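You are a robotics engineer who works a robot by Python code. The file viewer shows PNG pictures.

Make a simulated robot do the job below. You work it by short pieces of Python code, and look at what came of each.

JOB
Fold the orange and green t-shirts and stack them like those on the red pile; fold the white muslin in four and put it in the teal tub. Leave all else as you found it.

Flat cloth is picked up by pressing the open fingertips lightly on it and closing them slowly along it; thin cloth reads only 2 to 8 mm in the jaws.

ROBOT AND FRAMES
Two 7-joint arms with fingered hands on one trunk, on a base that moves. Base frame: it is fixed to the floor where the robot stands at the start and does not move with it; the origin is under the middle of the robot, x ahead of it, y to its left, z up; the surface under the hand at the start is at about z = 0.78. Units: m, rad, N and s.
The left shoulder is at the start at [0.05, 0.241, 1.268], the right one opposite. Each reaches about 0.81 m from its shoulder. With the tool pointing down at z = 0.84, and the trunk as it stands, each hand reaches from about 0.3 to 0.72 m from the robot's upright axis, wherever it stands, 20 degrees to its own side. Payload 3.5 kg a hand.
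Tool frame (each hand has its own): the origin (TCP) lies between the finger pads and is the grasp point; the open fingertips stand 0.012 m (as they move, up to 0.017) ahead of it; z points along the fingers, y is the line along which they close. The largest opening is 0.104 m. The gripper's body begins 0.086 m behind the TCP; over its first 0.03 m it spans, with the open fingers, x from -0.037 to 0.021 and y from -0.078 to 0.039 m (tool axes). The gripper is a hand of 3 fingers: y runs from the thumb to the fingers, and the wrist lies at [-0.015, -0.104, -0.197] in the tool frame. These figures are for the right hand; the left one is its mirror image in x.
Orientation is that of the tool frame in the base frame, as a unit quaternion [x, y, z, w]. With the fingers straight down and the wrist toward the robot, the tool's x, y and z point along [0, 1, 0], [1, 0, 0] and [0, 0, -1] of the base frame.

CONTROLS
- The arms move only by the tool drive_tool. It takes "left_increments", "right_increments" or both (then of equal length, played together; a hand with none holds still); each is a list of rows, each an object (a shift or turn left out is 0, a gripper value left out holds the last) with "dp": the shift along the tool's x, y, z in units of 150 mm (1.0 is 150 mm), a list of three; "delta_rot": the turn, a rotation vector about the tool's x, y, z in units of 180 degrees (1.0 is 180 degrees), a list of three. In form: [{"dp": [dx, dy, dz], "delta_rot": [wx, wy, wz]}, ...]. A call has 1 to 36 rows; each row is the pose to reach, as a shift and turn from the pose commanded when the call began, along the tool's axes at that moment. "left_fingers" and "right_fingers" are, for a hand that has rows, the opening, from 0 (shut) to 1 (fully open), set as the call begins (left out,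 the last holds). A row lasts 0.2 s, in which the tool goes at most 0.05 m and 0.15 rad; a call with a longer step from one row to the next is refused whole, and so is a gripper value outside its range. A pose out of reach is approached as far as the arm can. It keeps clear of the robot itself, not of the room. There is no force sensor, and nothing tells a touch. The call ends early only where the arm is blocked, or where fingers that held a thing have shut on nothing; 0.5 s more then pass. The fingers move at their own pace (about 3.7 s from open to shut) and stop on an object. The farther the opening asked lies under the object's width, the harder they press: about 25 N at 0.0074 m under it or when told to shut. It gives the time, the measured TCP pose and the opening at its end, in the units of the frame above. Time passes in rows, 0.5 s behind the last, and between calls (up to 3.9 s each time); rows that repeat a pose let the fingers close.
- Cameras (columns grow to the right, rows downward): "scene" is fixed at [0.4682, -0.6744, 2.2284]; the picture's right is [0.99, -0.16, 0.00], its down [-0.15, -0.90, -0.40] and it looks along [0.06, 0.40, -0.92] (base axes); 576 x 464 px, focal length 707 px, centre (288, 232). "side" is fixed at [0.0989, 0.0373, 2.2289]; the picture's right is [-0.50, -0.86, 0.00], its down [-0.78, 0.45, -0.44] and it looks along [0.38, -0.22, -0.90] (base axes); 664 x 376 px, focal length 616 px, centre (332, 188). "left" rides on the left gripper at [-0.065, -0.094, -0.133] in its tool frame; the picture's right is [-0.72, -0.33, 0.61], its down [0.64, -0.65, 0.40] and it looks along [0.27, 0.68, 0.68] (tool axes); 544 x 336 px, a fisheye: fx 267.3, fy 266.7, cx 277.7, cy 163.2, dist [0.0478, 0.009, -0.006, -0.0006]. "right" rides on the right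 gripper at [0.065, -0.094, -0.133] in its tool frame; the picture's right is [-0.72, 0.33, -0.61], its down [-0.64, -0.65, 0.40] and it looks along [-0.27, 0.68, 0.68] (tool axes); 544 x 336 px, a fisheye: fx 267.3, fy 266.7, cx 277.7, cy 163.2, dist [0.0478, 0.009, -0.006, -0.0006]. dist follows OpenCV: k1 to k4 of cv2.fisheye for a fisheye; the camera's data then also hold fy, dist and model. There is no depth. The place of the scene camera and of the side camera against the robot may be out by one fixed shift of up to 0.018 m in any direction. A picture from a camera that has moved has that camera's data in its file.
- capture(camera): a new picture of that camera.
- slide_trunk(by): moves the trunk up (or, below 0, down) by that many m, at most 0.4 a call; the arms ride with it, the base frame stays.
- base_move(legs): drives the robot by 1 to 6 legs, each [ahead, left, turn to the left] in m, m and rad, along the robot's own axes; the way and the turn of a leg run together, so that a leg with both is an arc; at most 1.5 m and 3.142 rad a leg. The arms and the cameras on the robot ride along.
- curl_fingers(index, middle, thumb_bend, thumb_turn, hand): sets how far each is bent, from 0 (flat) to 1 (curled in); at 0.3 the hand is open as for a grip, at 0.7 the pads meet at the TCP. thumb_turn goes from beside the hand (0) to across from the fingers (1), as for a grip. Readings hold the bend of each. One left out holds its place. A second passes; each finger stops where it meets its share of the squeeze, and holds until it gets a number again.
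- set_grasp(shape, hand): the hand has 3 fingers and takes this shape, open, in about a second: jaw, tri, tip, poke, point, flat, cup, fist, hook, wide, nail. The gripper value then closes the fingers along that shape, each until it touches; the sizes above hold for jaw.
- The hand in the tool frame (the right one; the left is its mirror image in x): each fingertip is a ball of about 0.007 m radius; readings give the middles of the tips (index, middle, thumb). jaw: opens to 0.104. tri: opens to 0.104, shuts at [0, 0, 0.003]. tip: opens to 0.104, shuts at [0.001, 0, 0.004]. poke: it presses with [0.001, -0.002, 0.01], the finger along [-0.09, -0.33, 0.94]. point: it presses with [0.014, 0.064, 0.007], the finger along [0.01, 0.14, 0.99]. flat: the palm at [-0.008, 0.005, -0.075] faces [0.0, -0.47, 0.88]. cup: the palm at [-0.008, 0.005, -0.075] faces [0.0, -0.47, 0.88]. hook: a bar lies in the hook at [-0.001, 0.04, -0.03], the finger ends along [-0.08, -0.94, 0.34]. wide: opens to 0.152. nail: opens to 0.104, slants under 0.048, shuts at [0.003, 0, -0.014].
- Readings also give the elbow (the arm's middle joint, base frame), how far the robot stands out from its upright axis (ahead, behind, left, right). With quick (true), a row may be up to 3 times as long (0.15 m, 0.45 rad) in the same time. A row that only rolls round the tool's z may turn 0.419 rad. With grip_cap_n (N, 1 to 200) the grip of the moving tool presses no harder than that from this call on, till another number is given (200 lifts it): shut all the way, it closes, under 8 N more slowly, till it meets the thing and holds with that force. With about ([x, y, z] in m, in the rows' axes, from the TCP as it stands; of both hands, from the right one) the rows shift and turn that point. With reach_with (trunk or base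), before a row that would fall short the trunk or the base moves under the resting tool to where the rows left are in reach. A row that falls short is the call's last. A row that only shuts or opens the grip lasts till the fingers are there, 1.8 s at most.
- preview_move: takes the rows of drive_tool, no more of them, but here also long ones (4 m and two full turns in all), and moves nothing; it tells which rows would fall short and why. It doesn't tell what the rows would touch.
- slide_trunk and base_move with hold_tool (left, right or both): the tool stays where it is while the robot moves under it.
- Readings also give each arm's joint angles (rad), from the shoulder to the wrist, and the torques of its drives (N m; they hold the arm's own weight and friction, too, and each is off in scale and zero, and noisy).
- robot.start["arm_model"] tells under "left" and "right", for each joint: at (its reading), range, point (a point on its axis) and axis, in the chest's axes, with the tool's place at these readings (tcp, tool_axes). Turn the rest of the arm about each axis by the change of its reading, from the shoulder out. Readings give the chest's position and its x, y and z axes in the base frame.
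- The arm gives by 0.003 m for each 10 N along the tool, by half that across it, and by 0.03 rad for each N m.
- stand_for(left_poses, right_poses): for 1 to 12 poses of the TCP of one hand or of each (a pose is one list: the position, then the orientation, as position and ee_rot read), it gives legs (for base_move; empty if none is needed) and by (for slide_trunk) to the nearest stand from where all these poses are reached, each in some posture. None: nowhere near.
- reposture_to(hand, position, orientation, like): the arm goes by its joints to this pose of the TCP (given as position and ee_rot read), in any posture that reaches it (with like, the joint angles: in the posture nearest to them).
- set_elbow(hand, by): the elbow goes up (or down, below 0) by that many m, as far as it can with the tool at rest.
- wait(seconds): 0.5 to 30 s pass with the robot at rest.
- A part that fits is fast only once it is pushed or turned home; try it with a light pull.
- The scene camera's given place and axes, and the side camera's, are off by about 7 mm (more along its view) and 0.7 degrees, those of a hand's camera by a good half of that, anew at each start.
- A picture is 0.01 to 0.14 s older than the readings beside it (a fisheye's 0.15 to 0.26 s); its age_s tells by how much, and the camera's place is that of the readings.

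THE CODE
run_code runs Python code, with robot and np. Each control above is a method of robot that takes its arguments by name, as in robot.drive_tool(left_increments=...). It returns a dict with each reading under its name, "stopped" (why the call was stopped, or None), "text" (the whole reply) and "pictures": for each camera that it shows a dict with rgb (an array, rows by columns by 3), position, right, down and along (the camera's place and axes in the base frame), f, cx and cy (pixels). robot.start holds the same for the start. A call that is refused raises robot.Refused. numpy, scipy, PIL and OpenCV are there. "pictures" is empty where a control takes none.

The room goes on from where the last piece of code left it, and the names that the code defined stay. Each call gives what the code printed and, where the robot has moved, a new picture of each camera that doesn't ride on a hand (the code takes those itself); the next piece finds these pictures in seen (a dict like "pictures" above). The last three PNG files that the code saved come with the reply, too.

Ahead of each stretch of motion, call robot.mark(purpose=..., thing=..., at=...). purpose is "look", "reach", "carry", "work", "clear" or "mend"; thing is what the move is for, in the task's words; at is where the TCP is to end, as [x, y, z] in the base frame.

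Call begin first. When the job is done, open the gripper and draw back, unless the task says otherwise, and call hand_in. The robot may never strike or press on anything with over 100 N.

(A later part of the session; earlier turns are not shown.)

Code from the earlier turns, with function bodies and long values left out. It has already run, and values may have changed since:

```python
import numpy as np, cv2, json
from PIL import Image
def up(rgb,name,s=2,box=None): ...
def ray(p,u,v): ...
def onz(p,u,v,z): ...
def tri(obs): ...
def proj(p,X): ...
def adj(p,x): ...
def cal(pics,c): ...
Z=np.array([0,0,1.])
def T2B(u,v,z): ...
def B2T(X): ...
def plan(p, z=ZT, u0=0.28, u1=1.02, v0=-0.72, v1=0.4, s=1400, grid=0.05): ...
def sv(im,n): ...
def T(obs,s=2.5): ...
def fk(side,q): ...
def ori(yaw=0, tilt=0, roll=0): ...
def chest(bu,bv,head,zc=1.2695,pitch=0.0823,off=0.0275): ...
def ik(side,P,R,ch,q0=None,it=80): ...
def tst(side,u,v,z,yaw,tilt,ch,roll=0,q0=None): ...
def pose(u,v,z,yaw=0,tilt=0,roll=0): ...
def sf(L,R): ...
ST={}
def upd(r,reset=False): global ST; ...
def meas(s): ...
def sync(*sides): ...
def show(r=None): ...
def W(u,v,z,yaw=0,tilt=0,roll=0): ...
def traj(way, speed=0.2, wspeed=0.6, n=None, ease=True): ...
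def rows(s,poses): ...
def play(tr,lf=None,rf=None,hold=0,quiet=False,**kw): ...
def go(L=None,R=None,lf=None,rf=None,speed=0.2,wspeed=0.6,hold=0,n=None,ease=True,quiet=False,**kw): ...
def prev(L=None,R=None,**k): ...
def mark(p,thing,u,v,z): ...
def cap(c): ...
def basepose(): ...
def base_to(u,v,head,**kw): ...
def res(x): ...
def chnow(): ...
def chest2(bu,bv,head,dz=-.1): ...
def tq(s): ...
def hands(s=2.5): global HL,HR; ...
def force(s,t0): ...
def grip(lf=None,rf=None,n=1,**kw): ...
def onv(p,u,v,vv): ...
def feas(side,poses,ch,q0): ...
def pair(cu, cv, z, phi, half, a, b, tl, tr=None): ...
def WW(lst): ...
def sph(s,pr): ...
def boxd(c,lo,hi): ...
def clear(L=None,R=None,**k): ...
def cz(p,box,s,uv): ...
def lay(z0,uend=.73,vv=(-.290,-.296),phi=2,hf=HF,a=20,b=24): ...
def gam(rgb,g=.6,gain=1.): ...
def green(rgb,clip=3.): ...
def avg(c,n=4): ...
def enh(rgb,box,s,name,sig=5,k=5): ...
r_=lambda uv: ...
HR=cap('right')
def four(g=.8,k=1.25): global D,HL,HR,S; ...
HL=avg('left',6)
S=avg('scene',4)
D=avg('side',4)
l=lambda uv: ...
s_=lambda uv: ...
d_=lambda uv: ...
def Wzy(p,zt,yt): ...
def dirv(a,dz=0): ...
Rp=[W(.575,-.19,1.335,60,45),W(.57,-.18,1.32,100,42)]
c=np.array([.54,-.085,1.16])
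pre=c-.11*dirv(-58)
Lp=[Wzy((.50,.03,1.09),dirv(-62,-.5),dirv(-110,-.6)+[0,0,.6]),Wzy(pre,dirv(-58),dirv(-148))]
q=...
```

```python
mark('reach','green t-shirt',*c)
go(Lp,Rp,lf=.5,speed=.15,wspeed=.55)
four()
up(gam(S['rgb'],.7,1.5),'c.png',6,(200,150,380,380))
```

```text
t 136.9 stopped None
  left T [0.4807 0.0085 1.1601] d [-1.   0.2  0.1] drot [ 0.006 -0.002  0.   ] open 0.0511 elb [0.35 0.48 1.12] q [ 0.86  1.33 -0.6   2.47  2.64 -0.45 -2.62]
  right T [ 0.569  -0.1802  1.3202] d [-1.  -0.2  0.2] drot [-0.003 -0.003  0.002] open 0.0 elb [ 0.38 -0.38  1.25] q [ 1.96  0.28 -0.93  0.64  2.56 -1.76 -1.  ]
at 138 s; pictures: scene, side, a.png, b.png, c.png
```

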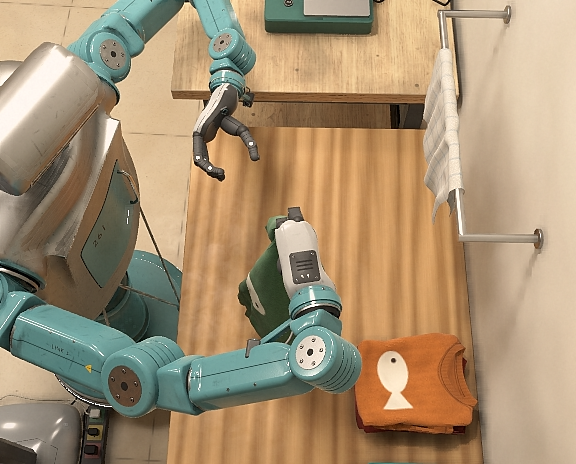

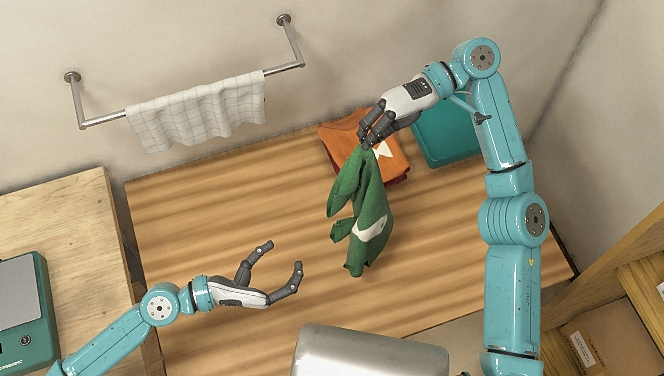

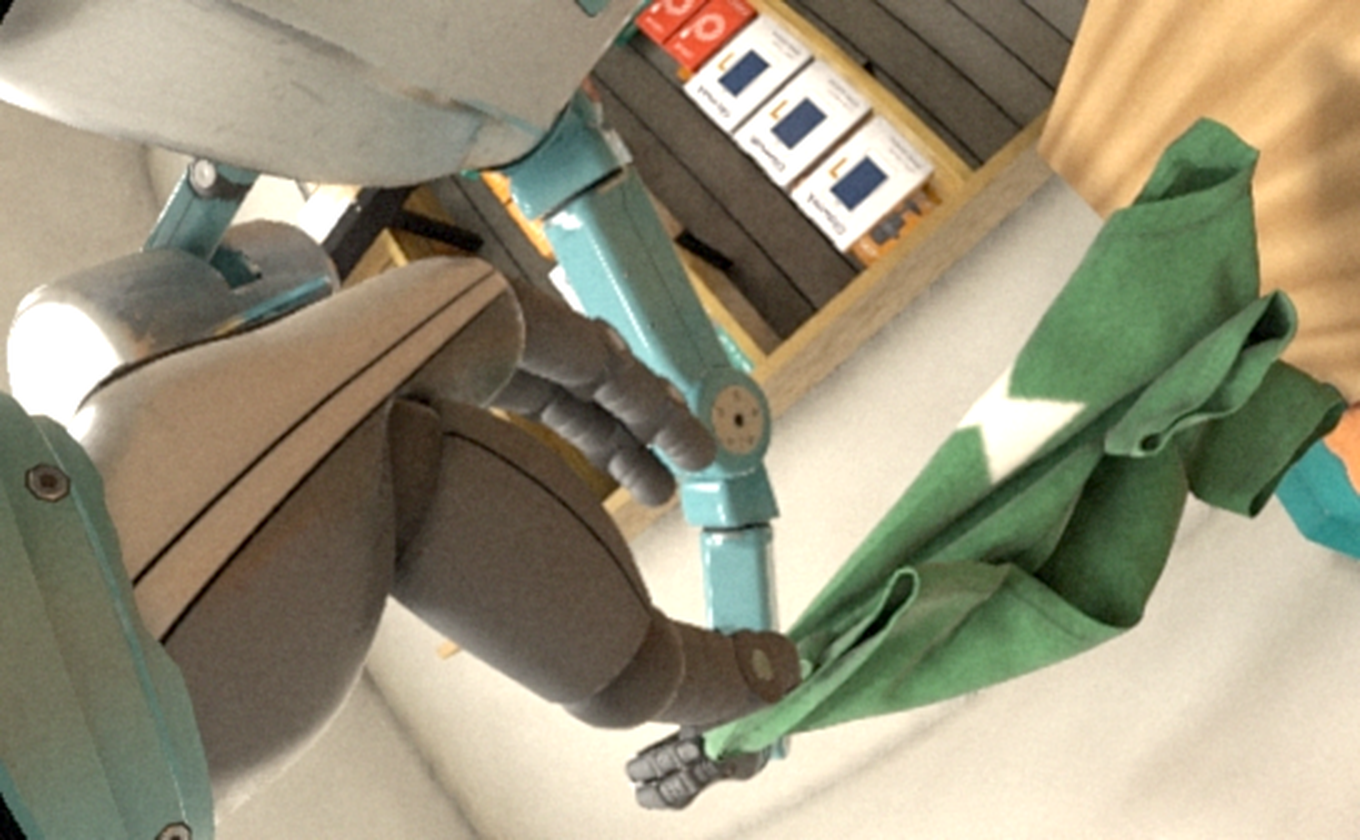

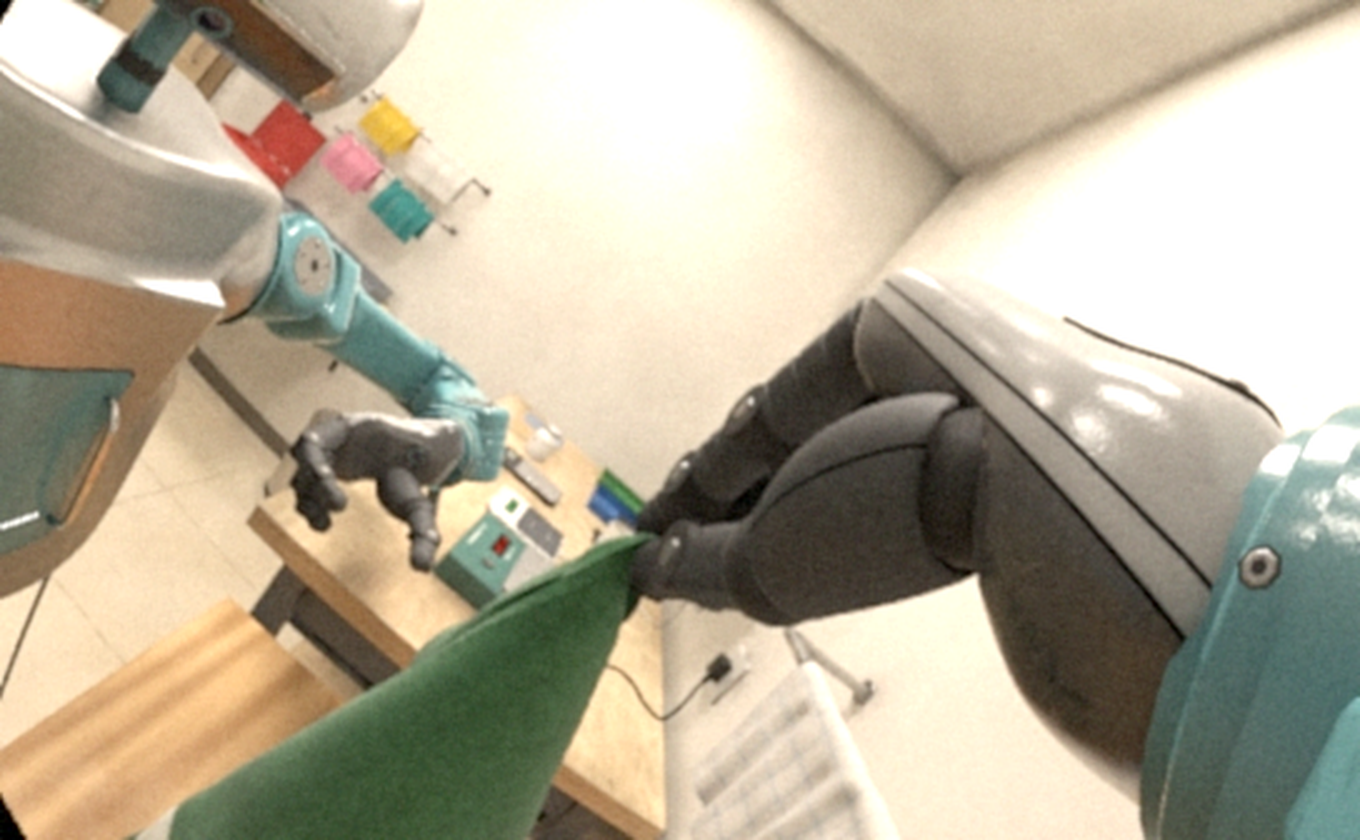

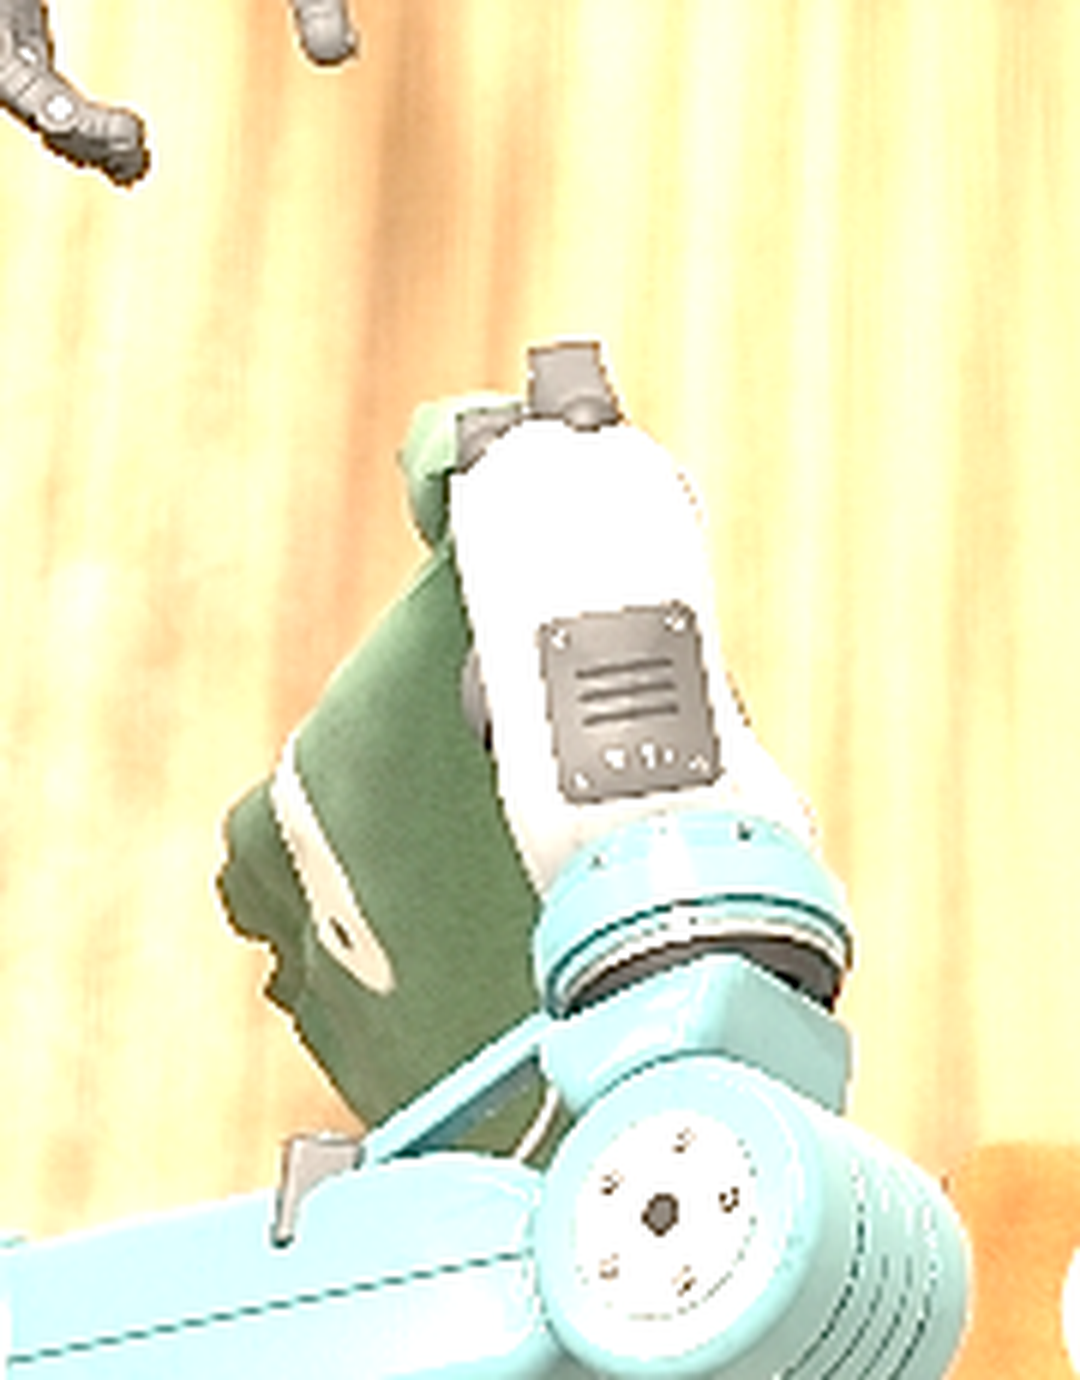

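```python
def virt(p,target,f=700,Wd=700,H=1000):
    # upright pinhole view from camera p toward a table-frame point
    a=T2B(*target)-p['position'];a/=np.linalg.norm(a);r=np.cross(a,Z);r/=np.linalg.norm(r);d=np.cross(a,r)
    xx,yy=np.meshgrid((np.arange(Wd)-Wd/2)/f,(np.arange(H)-H/2)/f)
    X=p['position']+a+xx[...,None]*r+yy[...,None]*d
    q=proj(p,X.reshape(-1,3)).reshape(H,Wd,2).astype(np.float32)
    return dict(position=p['position'],right=r,down=d,along=a,f=f,cx=Wd/2,cy=H/2,rgb=cv2.remap(np.ascontiguousarray(p['rgb']),q[...,0],q[...,1],cv2.INTER_CUBIC))
def T1(obs): return T([(p,u+.5,v+.5) for p,u,v in obs],1)
def zc(p,box,s,uv): return (p,box[0]+uv[0]/s-.5,box[1]+uv[1]/s-.5)
HL=cap('left');S=cap('scene');D=cap('side')
VL=virt(HL,(.57,-.16,1.11),f=900,Wd=800,H=1200);sv(gam(VL['rgb'],.8,1.3),'a.png')
up(gam(D['rgb'],.7,1.4),'b.png',8,(310,135,410,285))
```

```text
at 139 s; pictures: a.png, b.png
```

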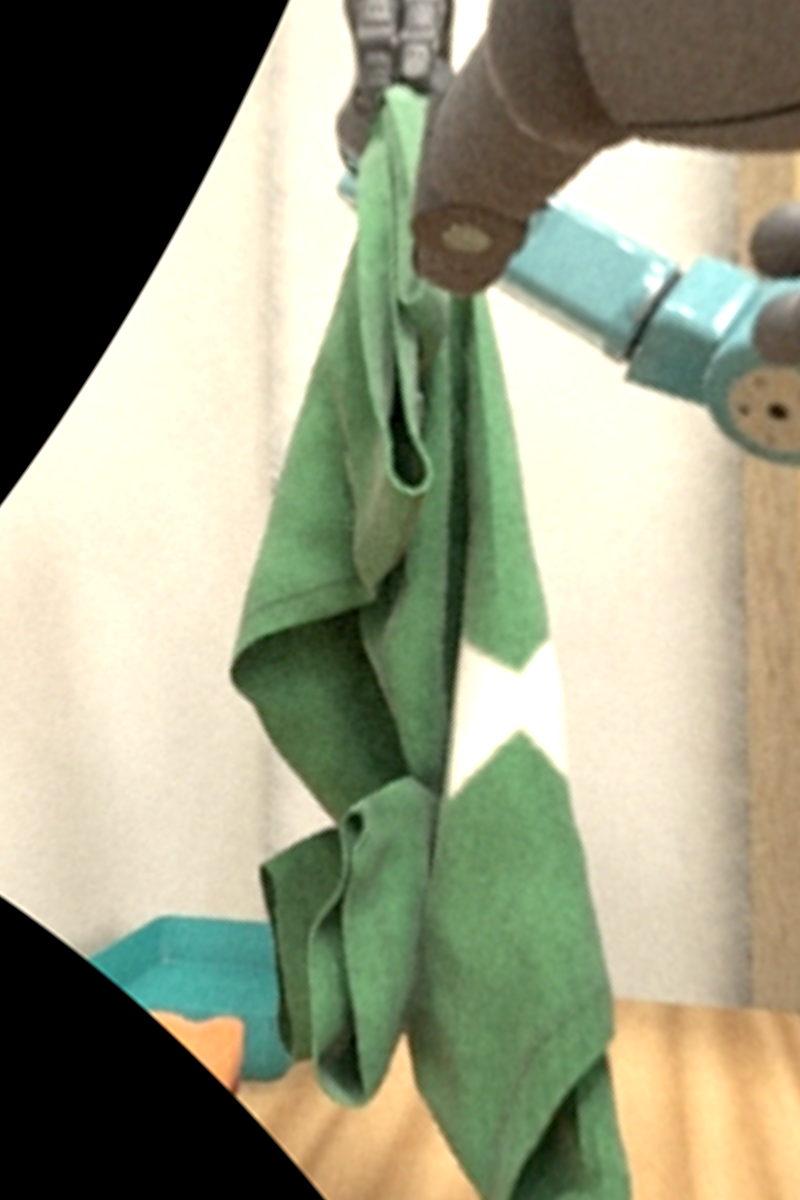

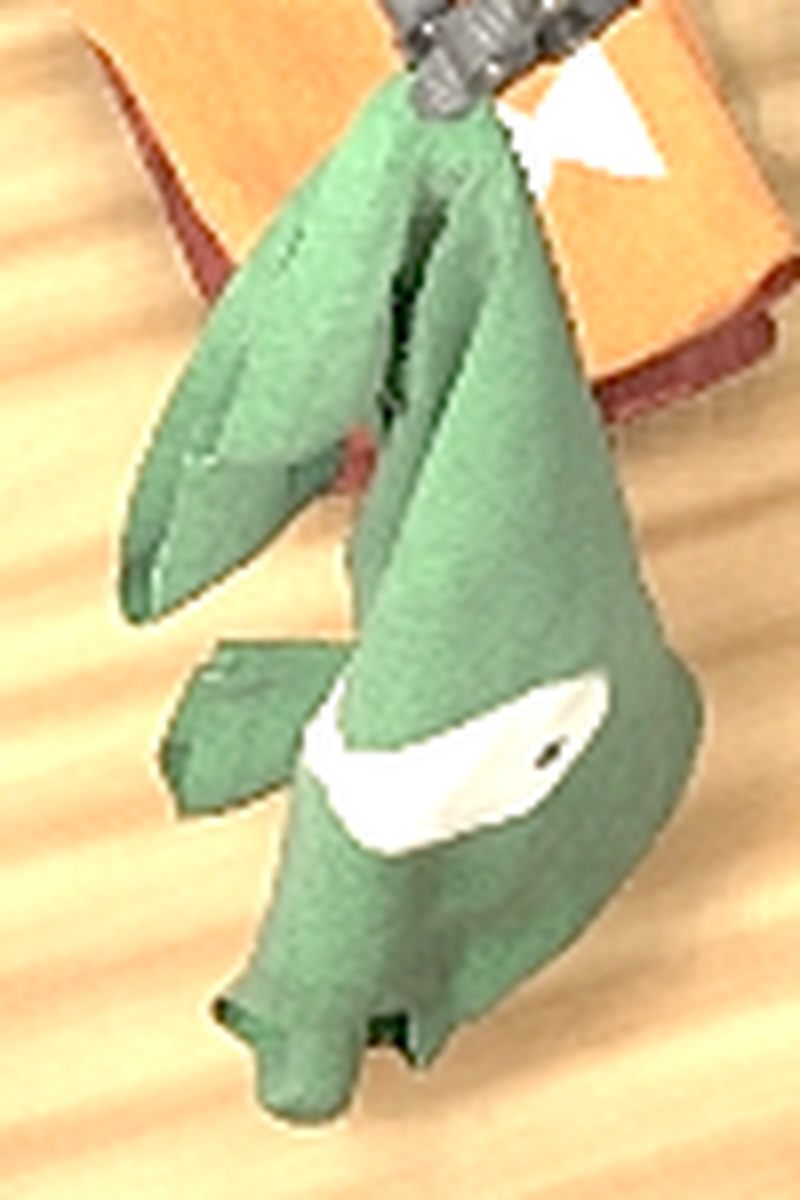

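```python
d_=lambda uv:zc(D,(310,135),8,uv)
print('low',T1([(VL,410,492),d_((138,624))]))
print('hi',T1([(VL,410,303),d_((192,462))]))
print('seam back',T1([(VL,372,598),d_((335,490))]))
print('sleeve L a',T1([(VL,355,812),d_((218,645))]),'b',T1([(VL,345,1105),d_((180,812))]))
for i in range(3):
    HL=cap('left');D=cap('side');VL2=virt(HL,(.57,-.16,1.11),f=900,Wd=800,H=1200)
    if i==0: st=[]
    st.append(np.vstack([gam(VL2['rgb'][200:700,250:550],.8,1.3),np.array(Image.fromarray(gam(D['rgb'],.7,1.4)).crop((315,150,365,225)).resize((300,450),Image.LANCZOS))]))
sv(np.hstack(st),'a.png')
```

```text
low (array([ 0.5492, -0.0985,  1.1392]), array([0.0031, 0.0031]))
hi (array([ 0.5542, -0.1146,  1.2057]), array([0.0017, 0.0017]))
seam back (array([ 0.579 , -0.1609,  1.1101]), array([0.0024, 0.0024]))
sleeve L a (array([ 0.578 , -0.1309,  1.0348]), array([0.0011, 0.0011])) b (array([ 0.5747, -0.118 ,  0.9415]), array([0.004, 0.004]))
at 139 s; pictures: a.png
```

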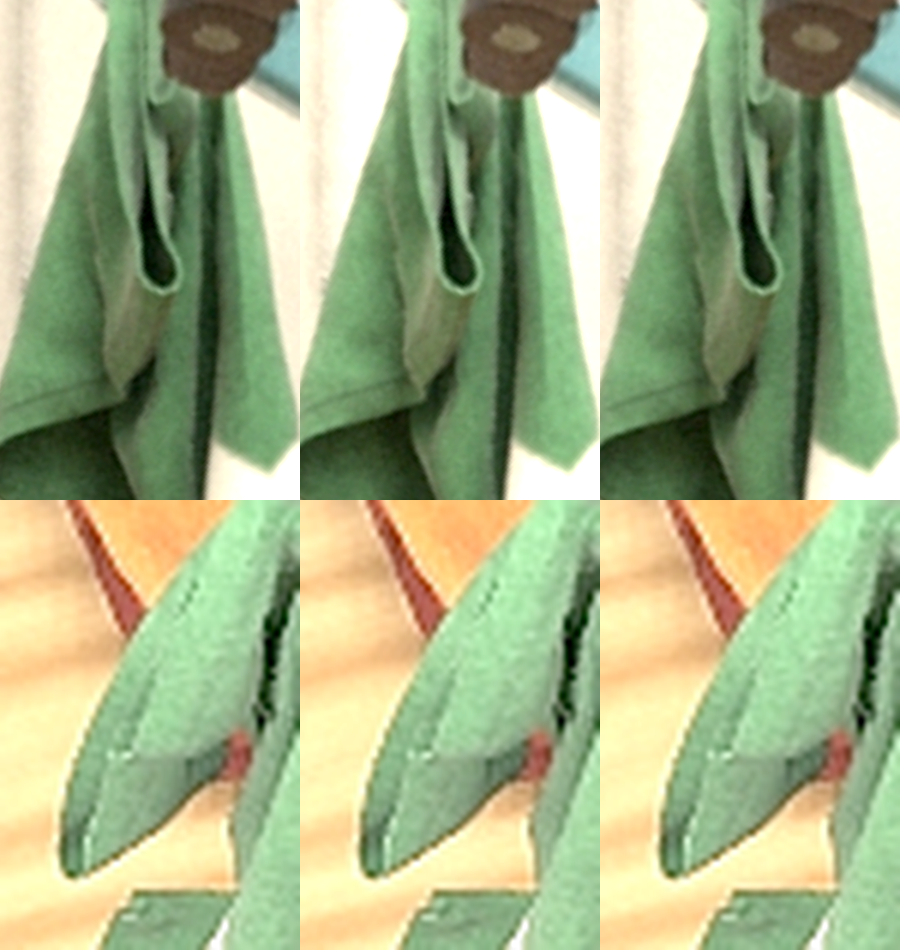

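```python
c=np.array([.5585,-.12,1.151])
mark('reach','green t-shirt',*c)
Lp=[Wzy(c-.06*dirv(-63),dirv(-62),dirv(-152)),Wzy(c,dirv(-63),dirv(-153))]
prev(Lp)
go(Lp,lf=.38,speed=[.12,.08])
four()
up(gam(D['rgb'],.7,1.4),'c.png',8,(280,135,410,285))
```

```text
5 rows: every row is in reach
left fingertips at the last pose, as now bent (base frame): [[0.497, -0.231, 1.145], [0.497, -0.231, 1.162], [0.561, -0.211, 1.151]]
t 141.3 stopped None
  left T [ 0.5573 -0.1195  1.1513] d [-1.2  0.5  0.3] drot [ 0.001  0.002 -0.002] open 0.0396 elb [0.47 0.35 1.06] q [ 1.2   0.72 -0.91  2.    2.18 -0.59 -2.34]
  right T [ 0.5692 -0.1798  1.3205] d [-0.8  0.2  0.5] drot [-0.002 -0.003  0.002] open 0.0 elb [ 0.38 -0.38  1.25] q [ 1.96  0.28 -0.93  0.64  2.56 -1.76 -1.  ]
at 142 s; pictures: scene, side, a.png, b.png, c.png
```

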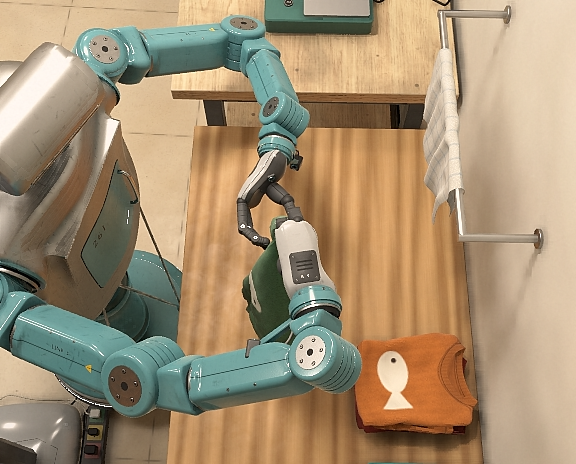

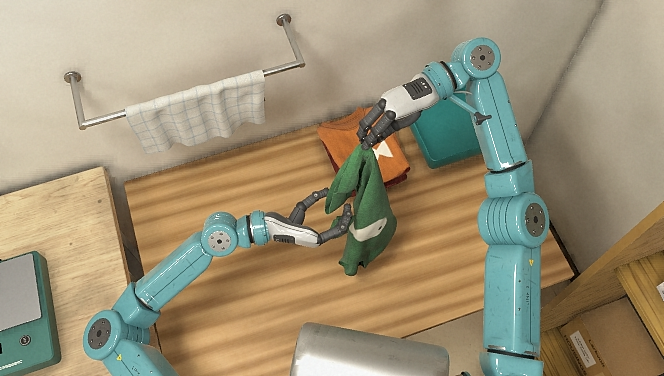

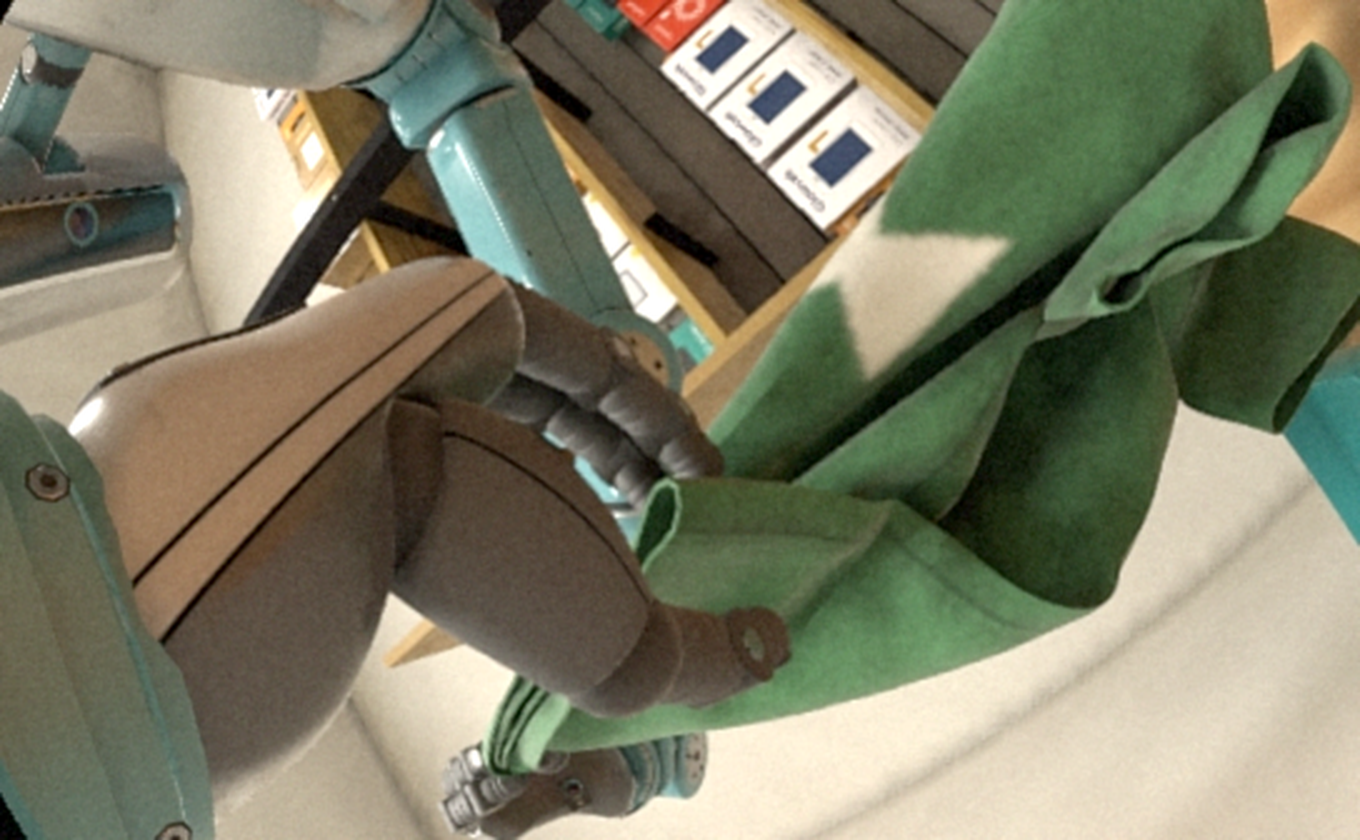

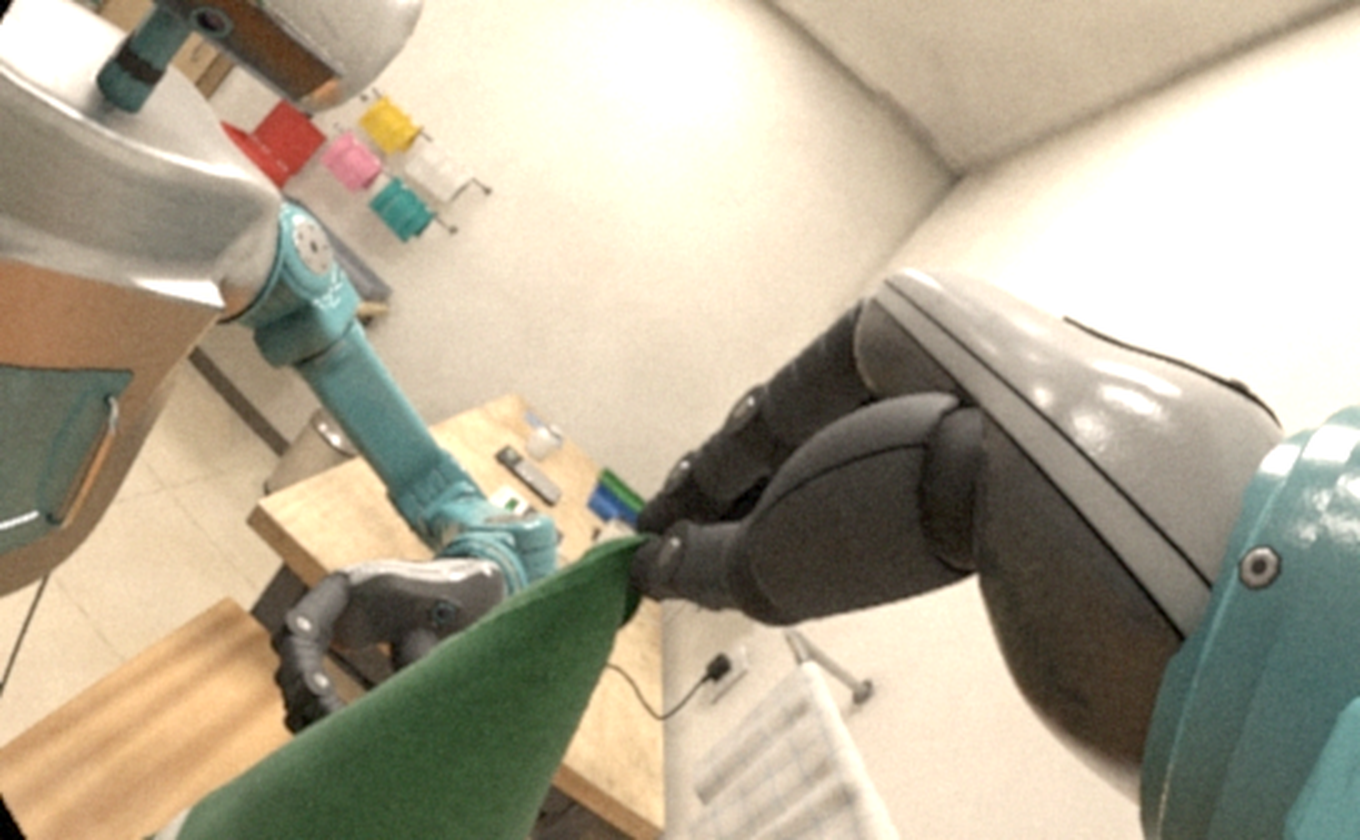

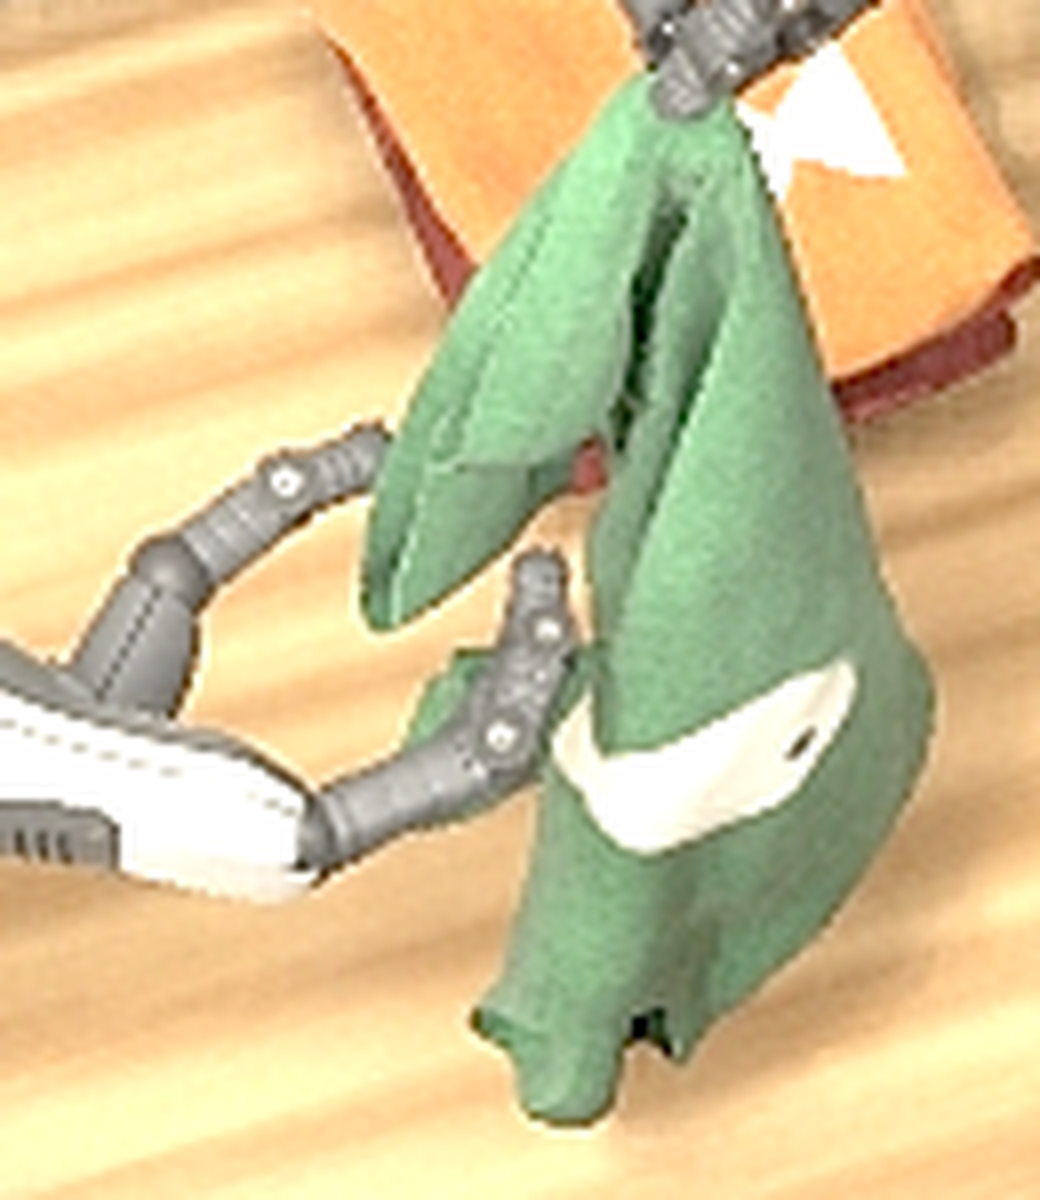

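```python
grip(lf=0,grip_cap_n=12);print(ST['left_fingertips'])
four()
```

```text
t 144.1 stopped None
  left T [ 0.5573 -0.1194  1.1512] d [-1.2  0.6  0.2] drot [ 0.001  0.001 -0.003] open 0.0 elb [0.47 0.35 1.06] q [ 1.2   0.72 -0.91  2.    2.17 -0.58 -2.34]
  right T [ 0.5692 -0.1798  1.3204] d [-0.8  0.2  0.4] drot [-0.003 -0.003  0.002] open 0.0 elb [ 0.38 -0.38  1.25] q [ 1.96  0.28 -0.93  0.64  2.56 -1.76 -1.  ]
[[-0.0061, 0.003, 0.0039], [0.0099, 0.0008, 0.0046], [0.0005, -0.0092, 0.0035]]
at 145 s; pictures: scene, side, a.png, b.png
```

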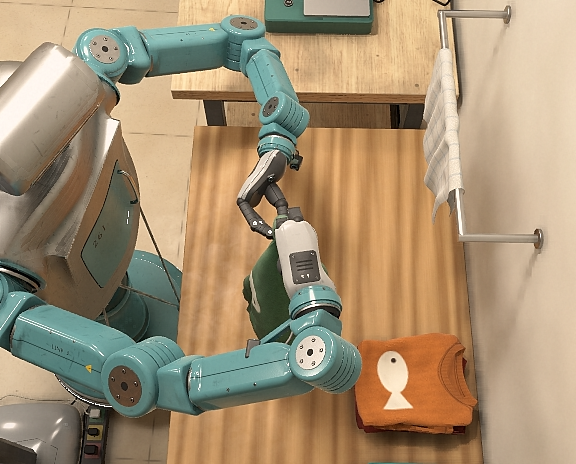

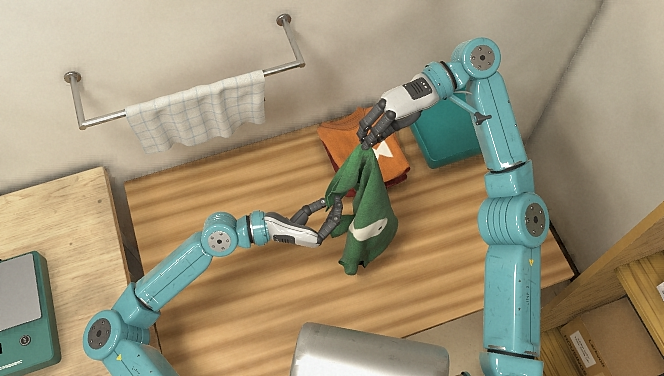

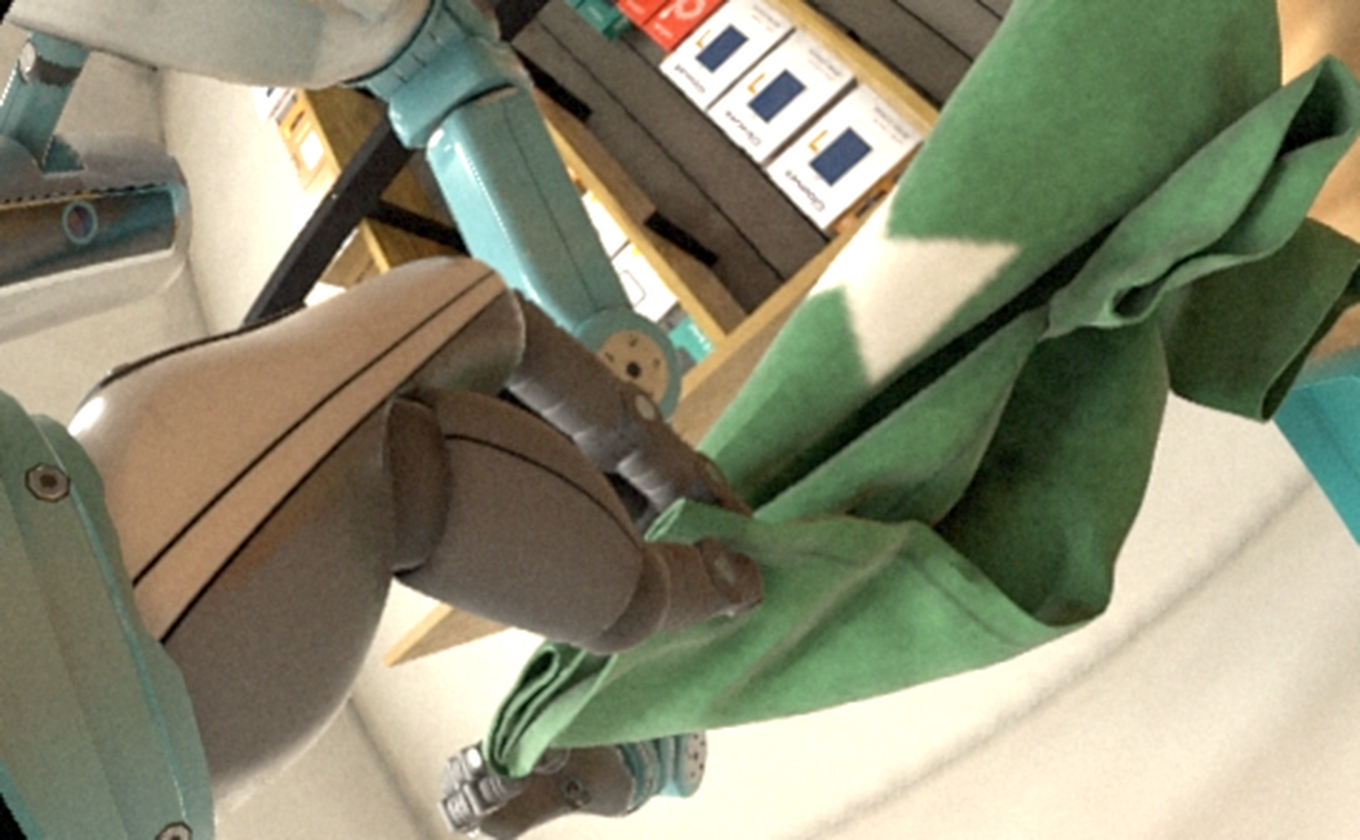

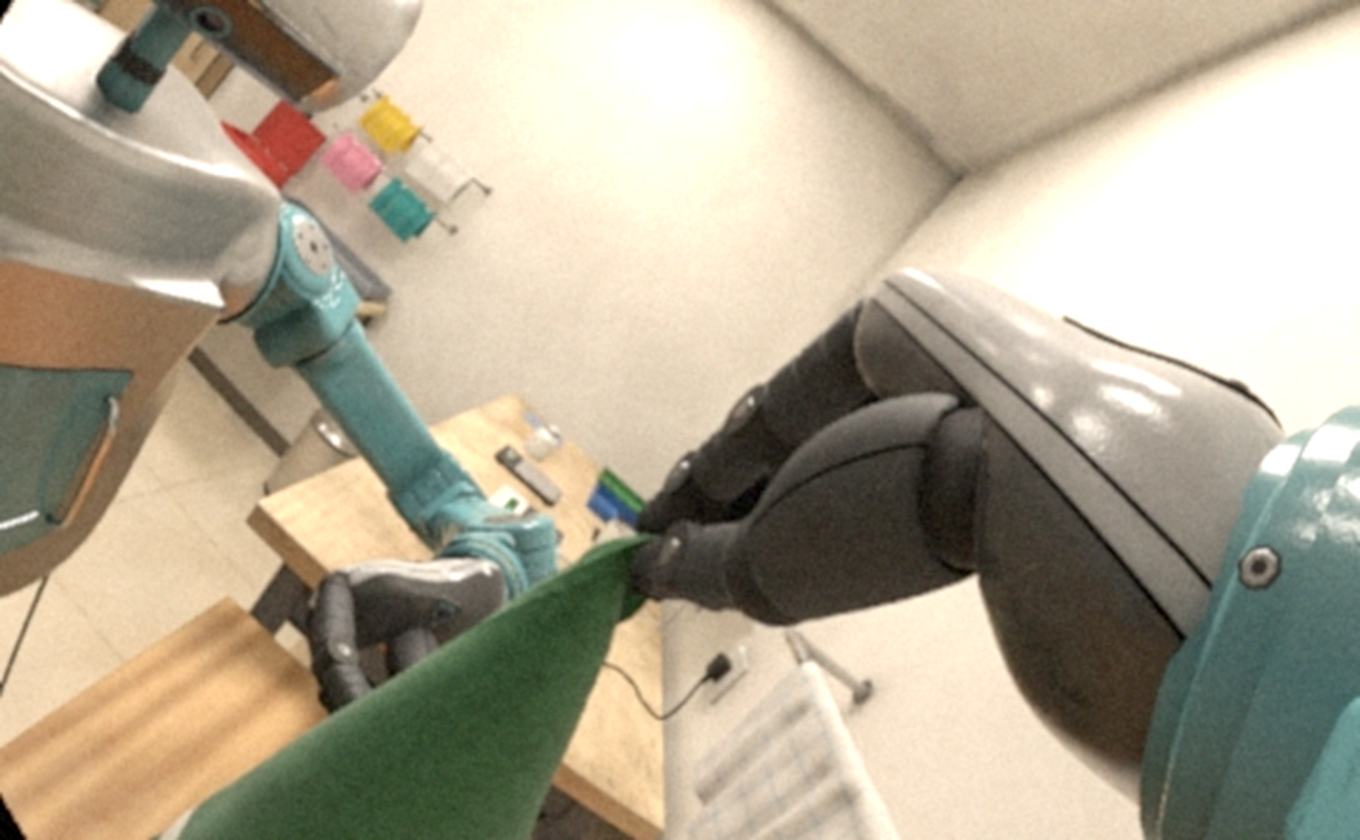

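```python
mark('work','green t-shirt',.58,.03,1.36)
L1=[Wzy((.553,-.06,1.21),dirv(-60,-.1),dirv(-150)),Wzy((.555,-.025,1.30),dirv(-55,-.3),dirv(-140,.25))]
R1=[W(.57,-.19,1.30,92,42),W(.57,-.185,1.26,80,42)]
L2=[Wzy((.565,.0,1.335),dirv(-45,-.45),dirv(-115,.7)),W(.575,.02,1.355,-40,52),W(.58,.03,1.36,-15,52)]
R2=[W(.57,-.2,1.255,78,42),W(.565,-.27,1.17,72,45),W(.56,-.25,1.05,70,45)]
clear(L1+L2,R1+R2);prev(L1+L2,R1+R2)
```

```text
23 {}
23 rows: every row is in reach
left fingertips at the last pose, as now bent (base frame): [[0.577, -0.083, 1.36], [0.584, -0.067, 1.358], [0.573, -0.073, 1.35]]
right fingertips at the last pose, as now bent (base frame): [[0.505, -0.337, 1.051], [0.516, -0.349, 1.047], [0.505, -0.349, 1.042]]
at 145 s; pictures: scene, side
```

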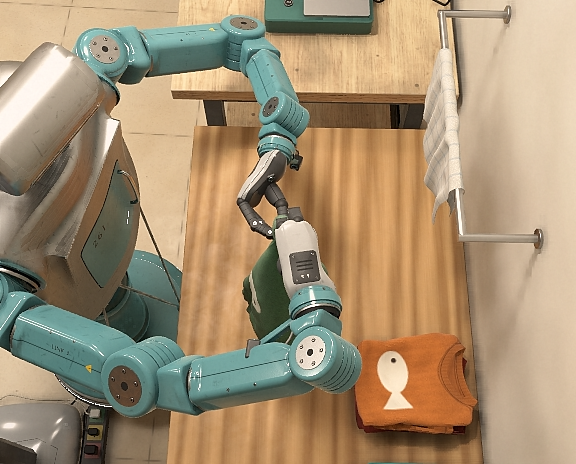

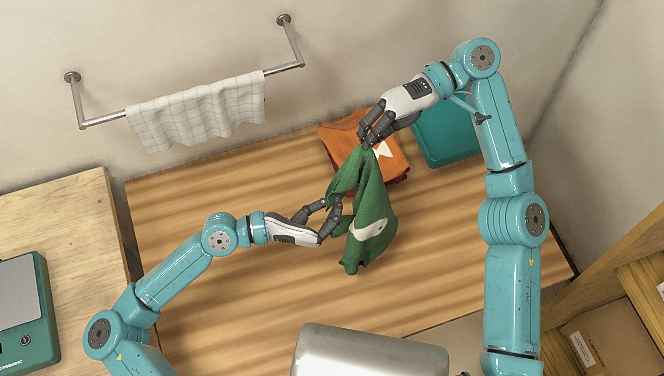

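```python
L1[1]=Wzy((.555,-.04,1.30),dirv(-55,-.3),dirv(-140,.25));R1[1]=W(.57,-.175,1.255,80,42)
go(L1,R1,speed=.12,quiet=True)
grip(rf=.3,quiet=True)
go(L2,R2,rf=.45,speed=.16,wspeed=.6);print(ST['left_fingertips'])
for i in range(2): four()
VR=virt(HR,(.58,.03,1.06),f=700,Wd=700,H=1200);sv(gam(VR['rgb'],.8,1.3),'b.png')
up(gam(S['rgb'],.7,1.5),'a.png',5,(220,40,380,300))
up(gam(D['rgb'],.7,1.4),'c.png',7,(190,140,330,290))
```

```text
t 152.3 stopped None
  left T [0.5795 0.031  1.3598] d [-0.5  1.  -0.2] drot [-0.001 -0.001 -0.002] open 0.0 elb [0.43 0.37 1.32] q [ 2.44  0.78 -1.33  2.26  0.9  -1.59  1.38]
  right T [ 0.559  -0.2501  1.0496] d [-1.  -0.1 -0.4] drot [-0.002  0.004 -0.   ] open 0.0464 elb [ 0.23 -0.51  1.06] q [ 1.05  0.91 -0.76  1.64  2.41 -0.99 -1.17]
[[-0.0063, 0.0032, 0.0034], [0.0099, 0.0008, 0.0046], [-0.0006, -0.0091, 0.0042]]
at 154 s; pictures: scene, side, b.png, a.png, c.png
```

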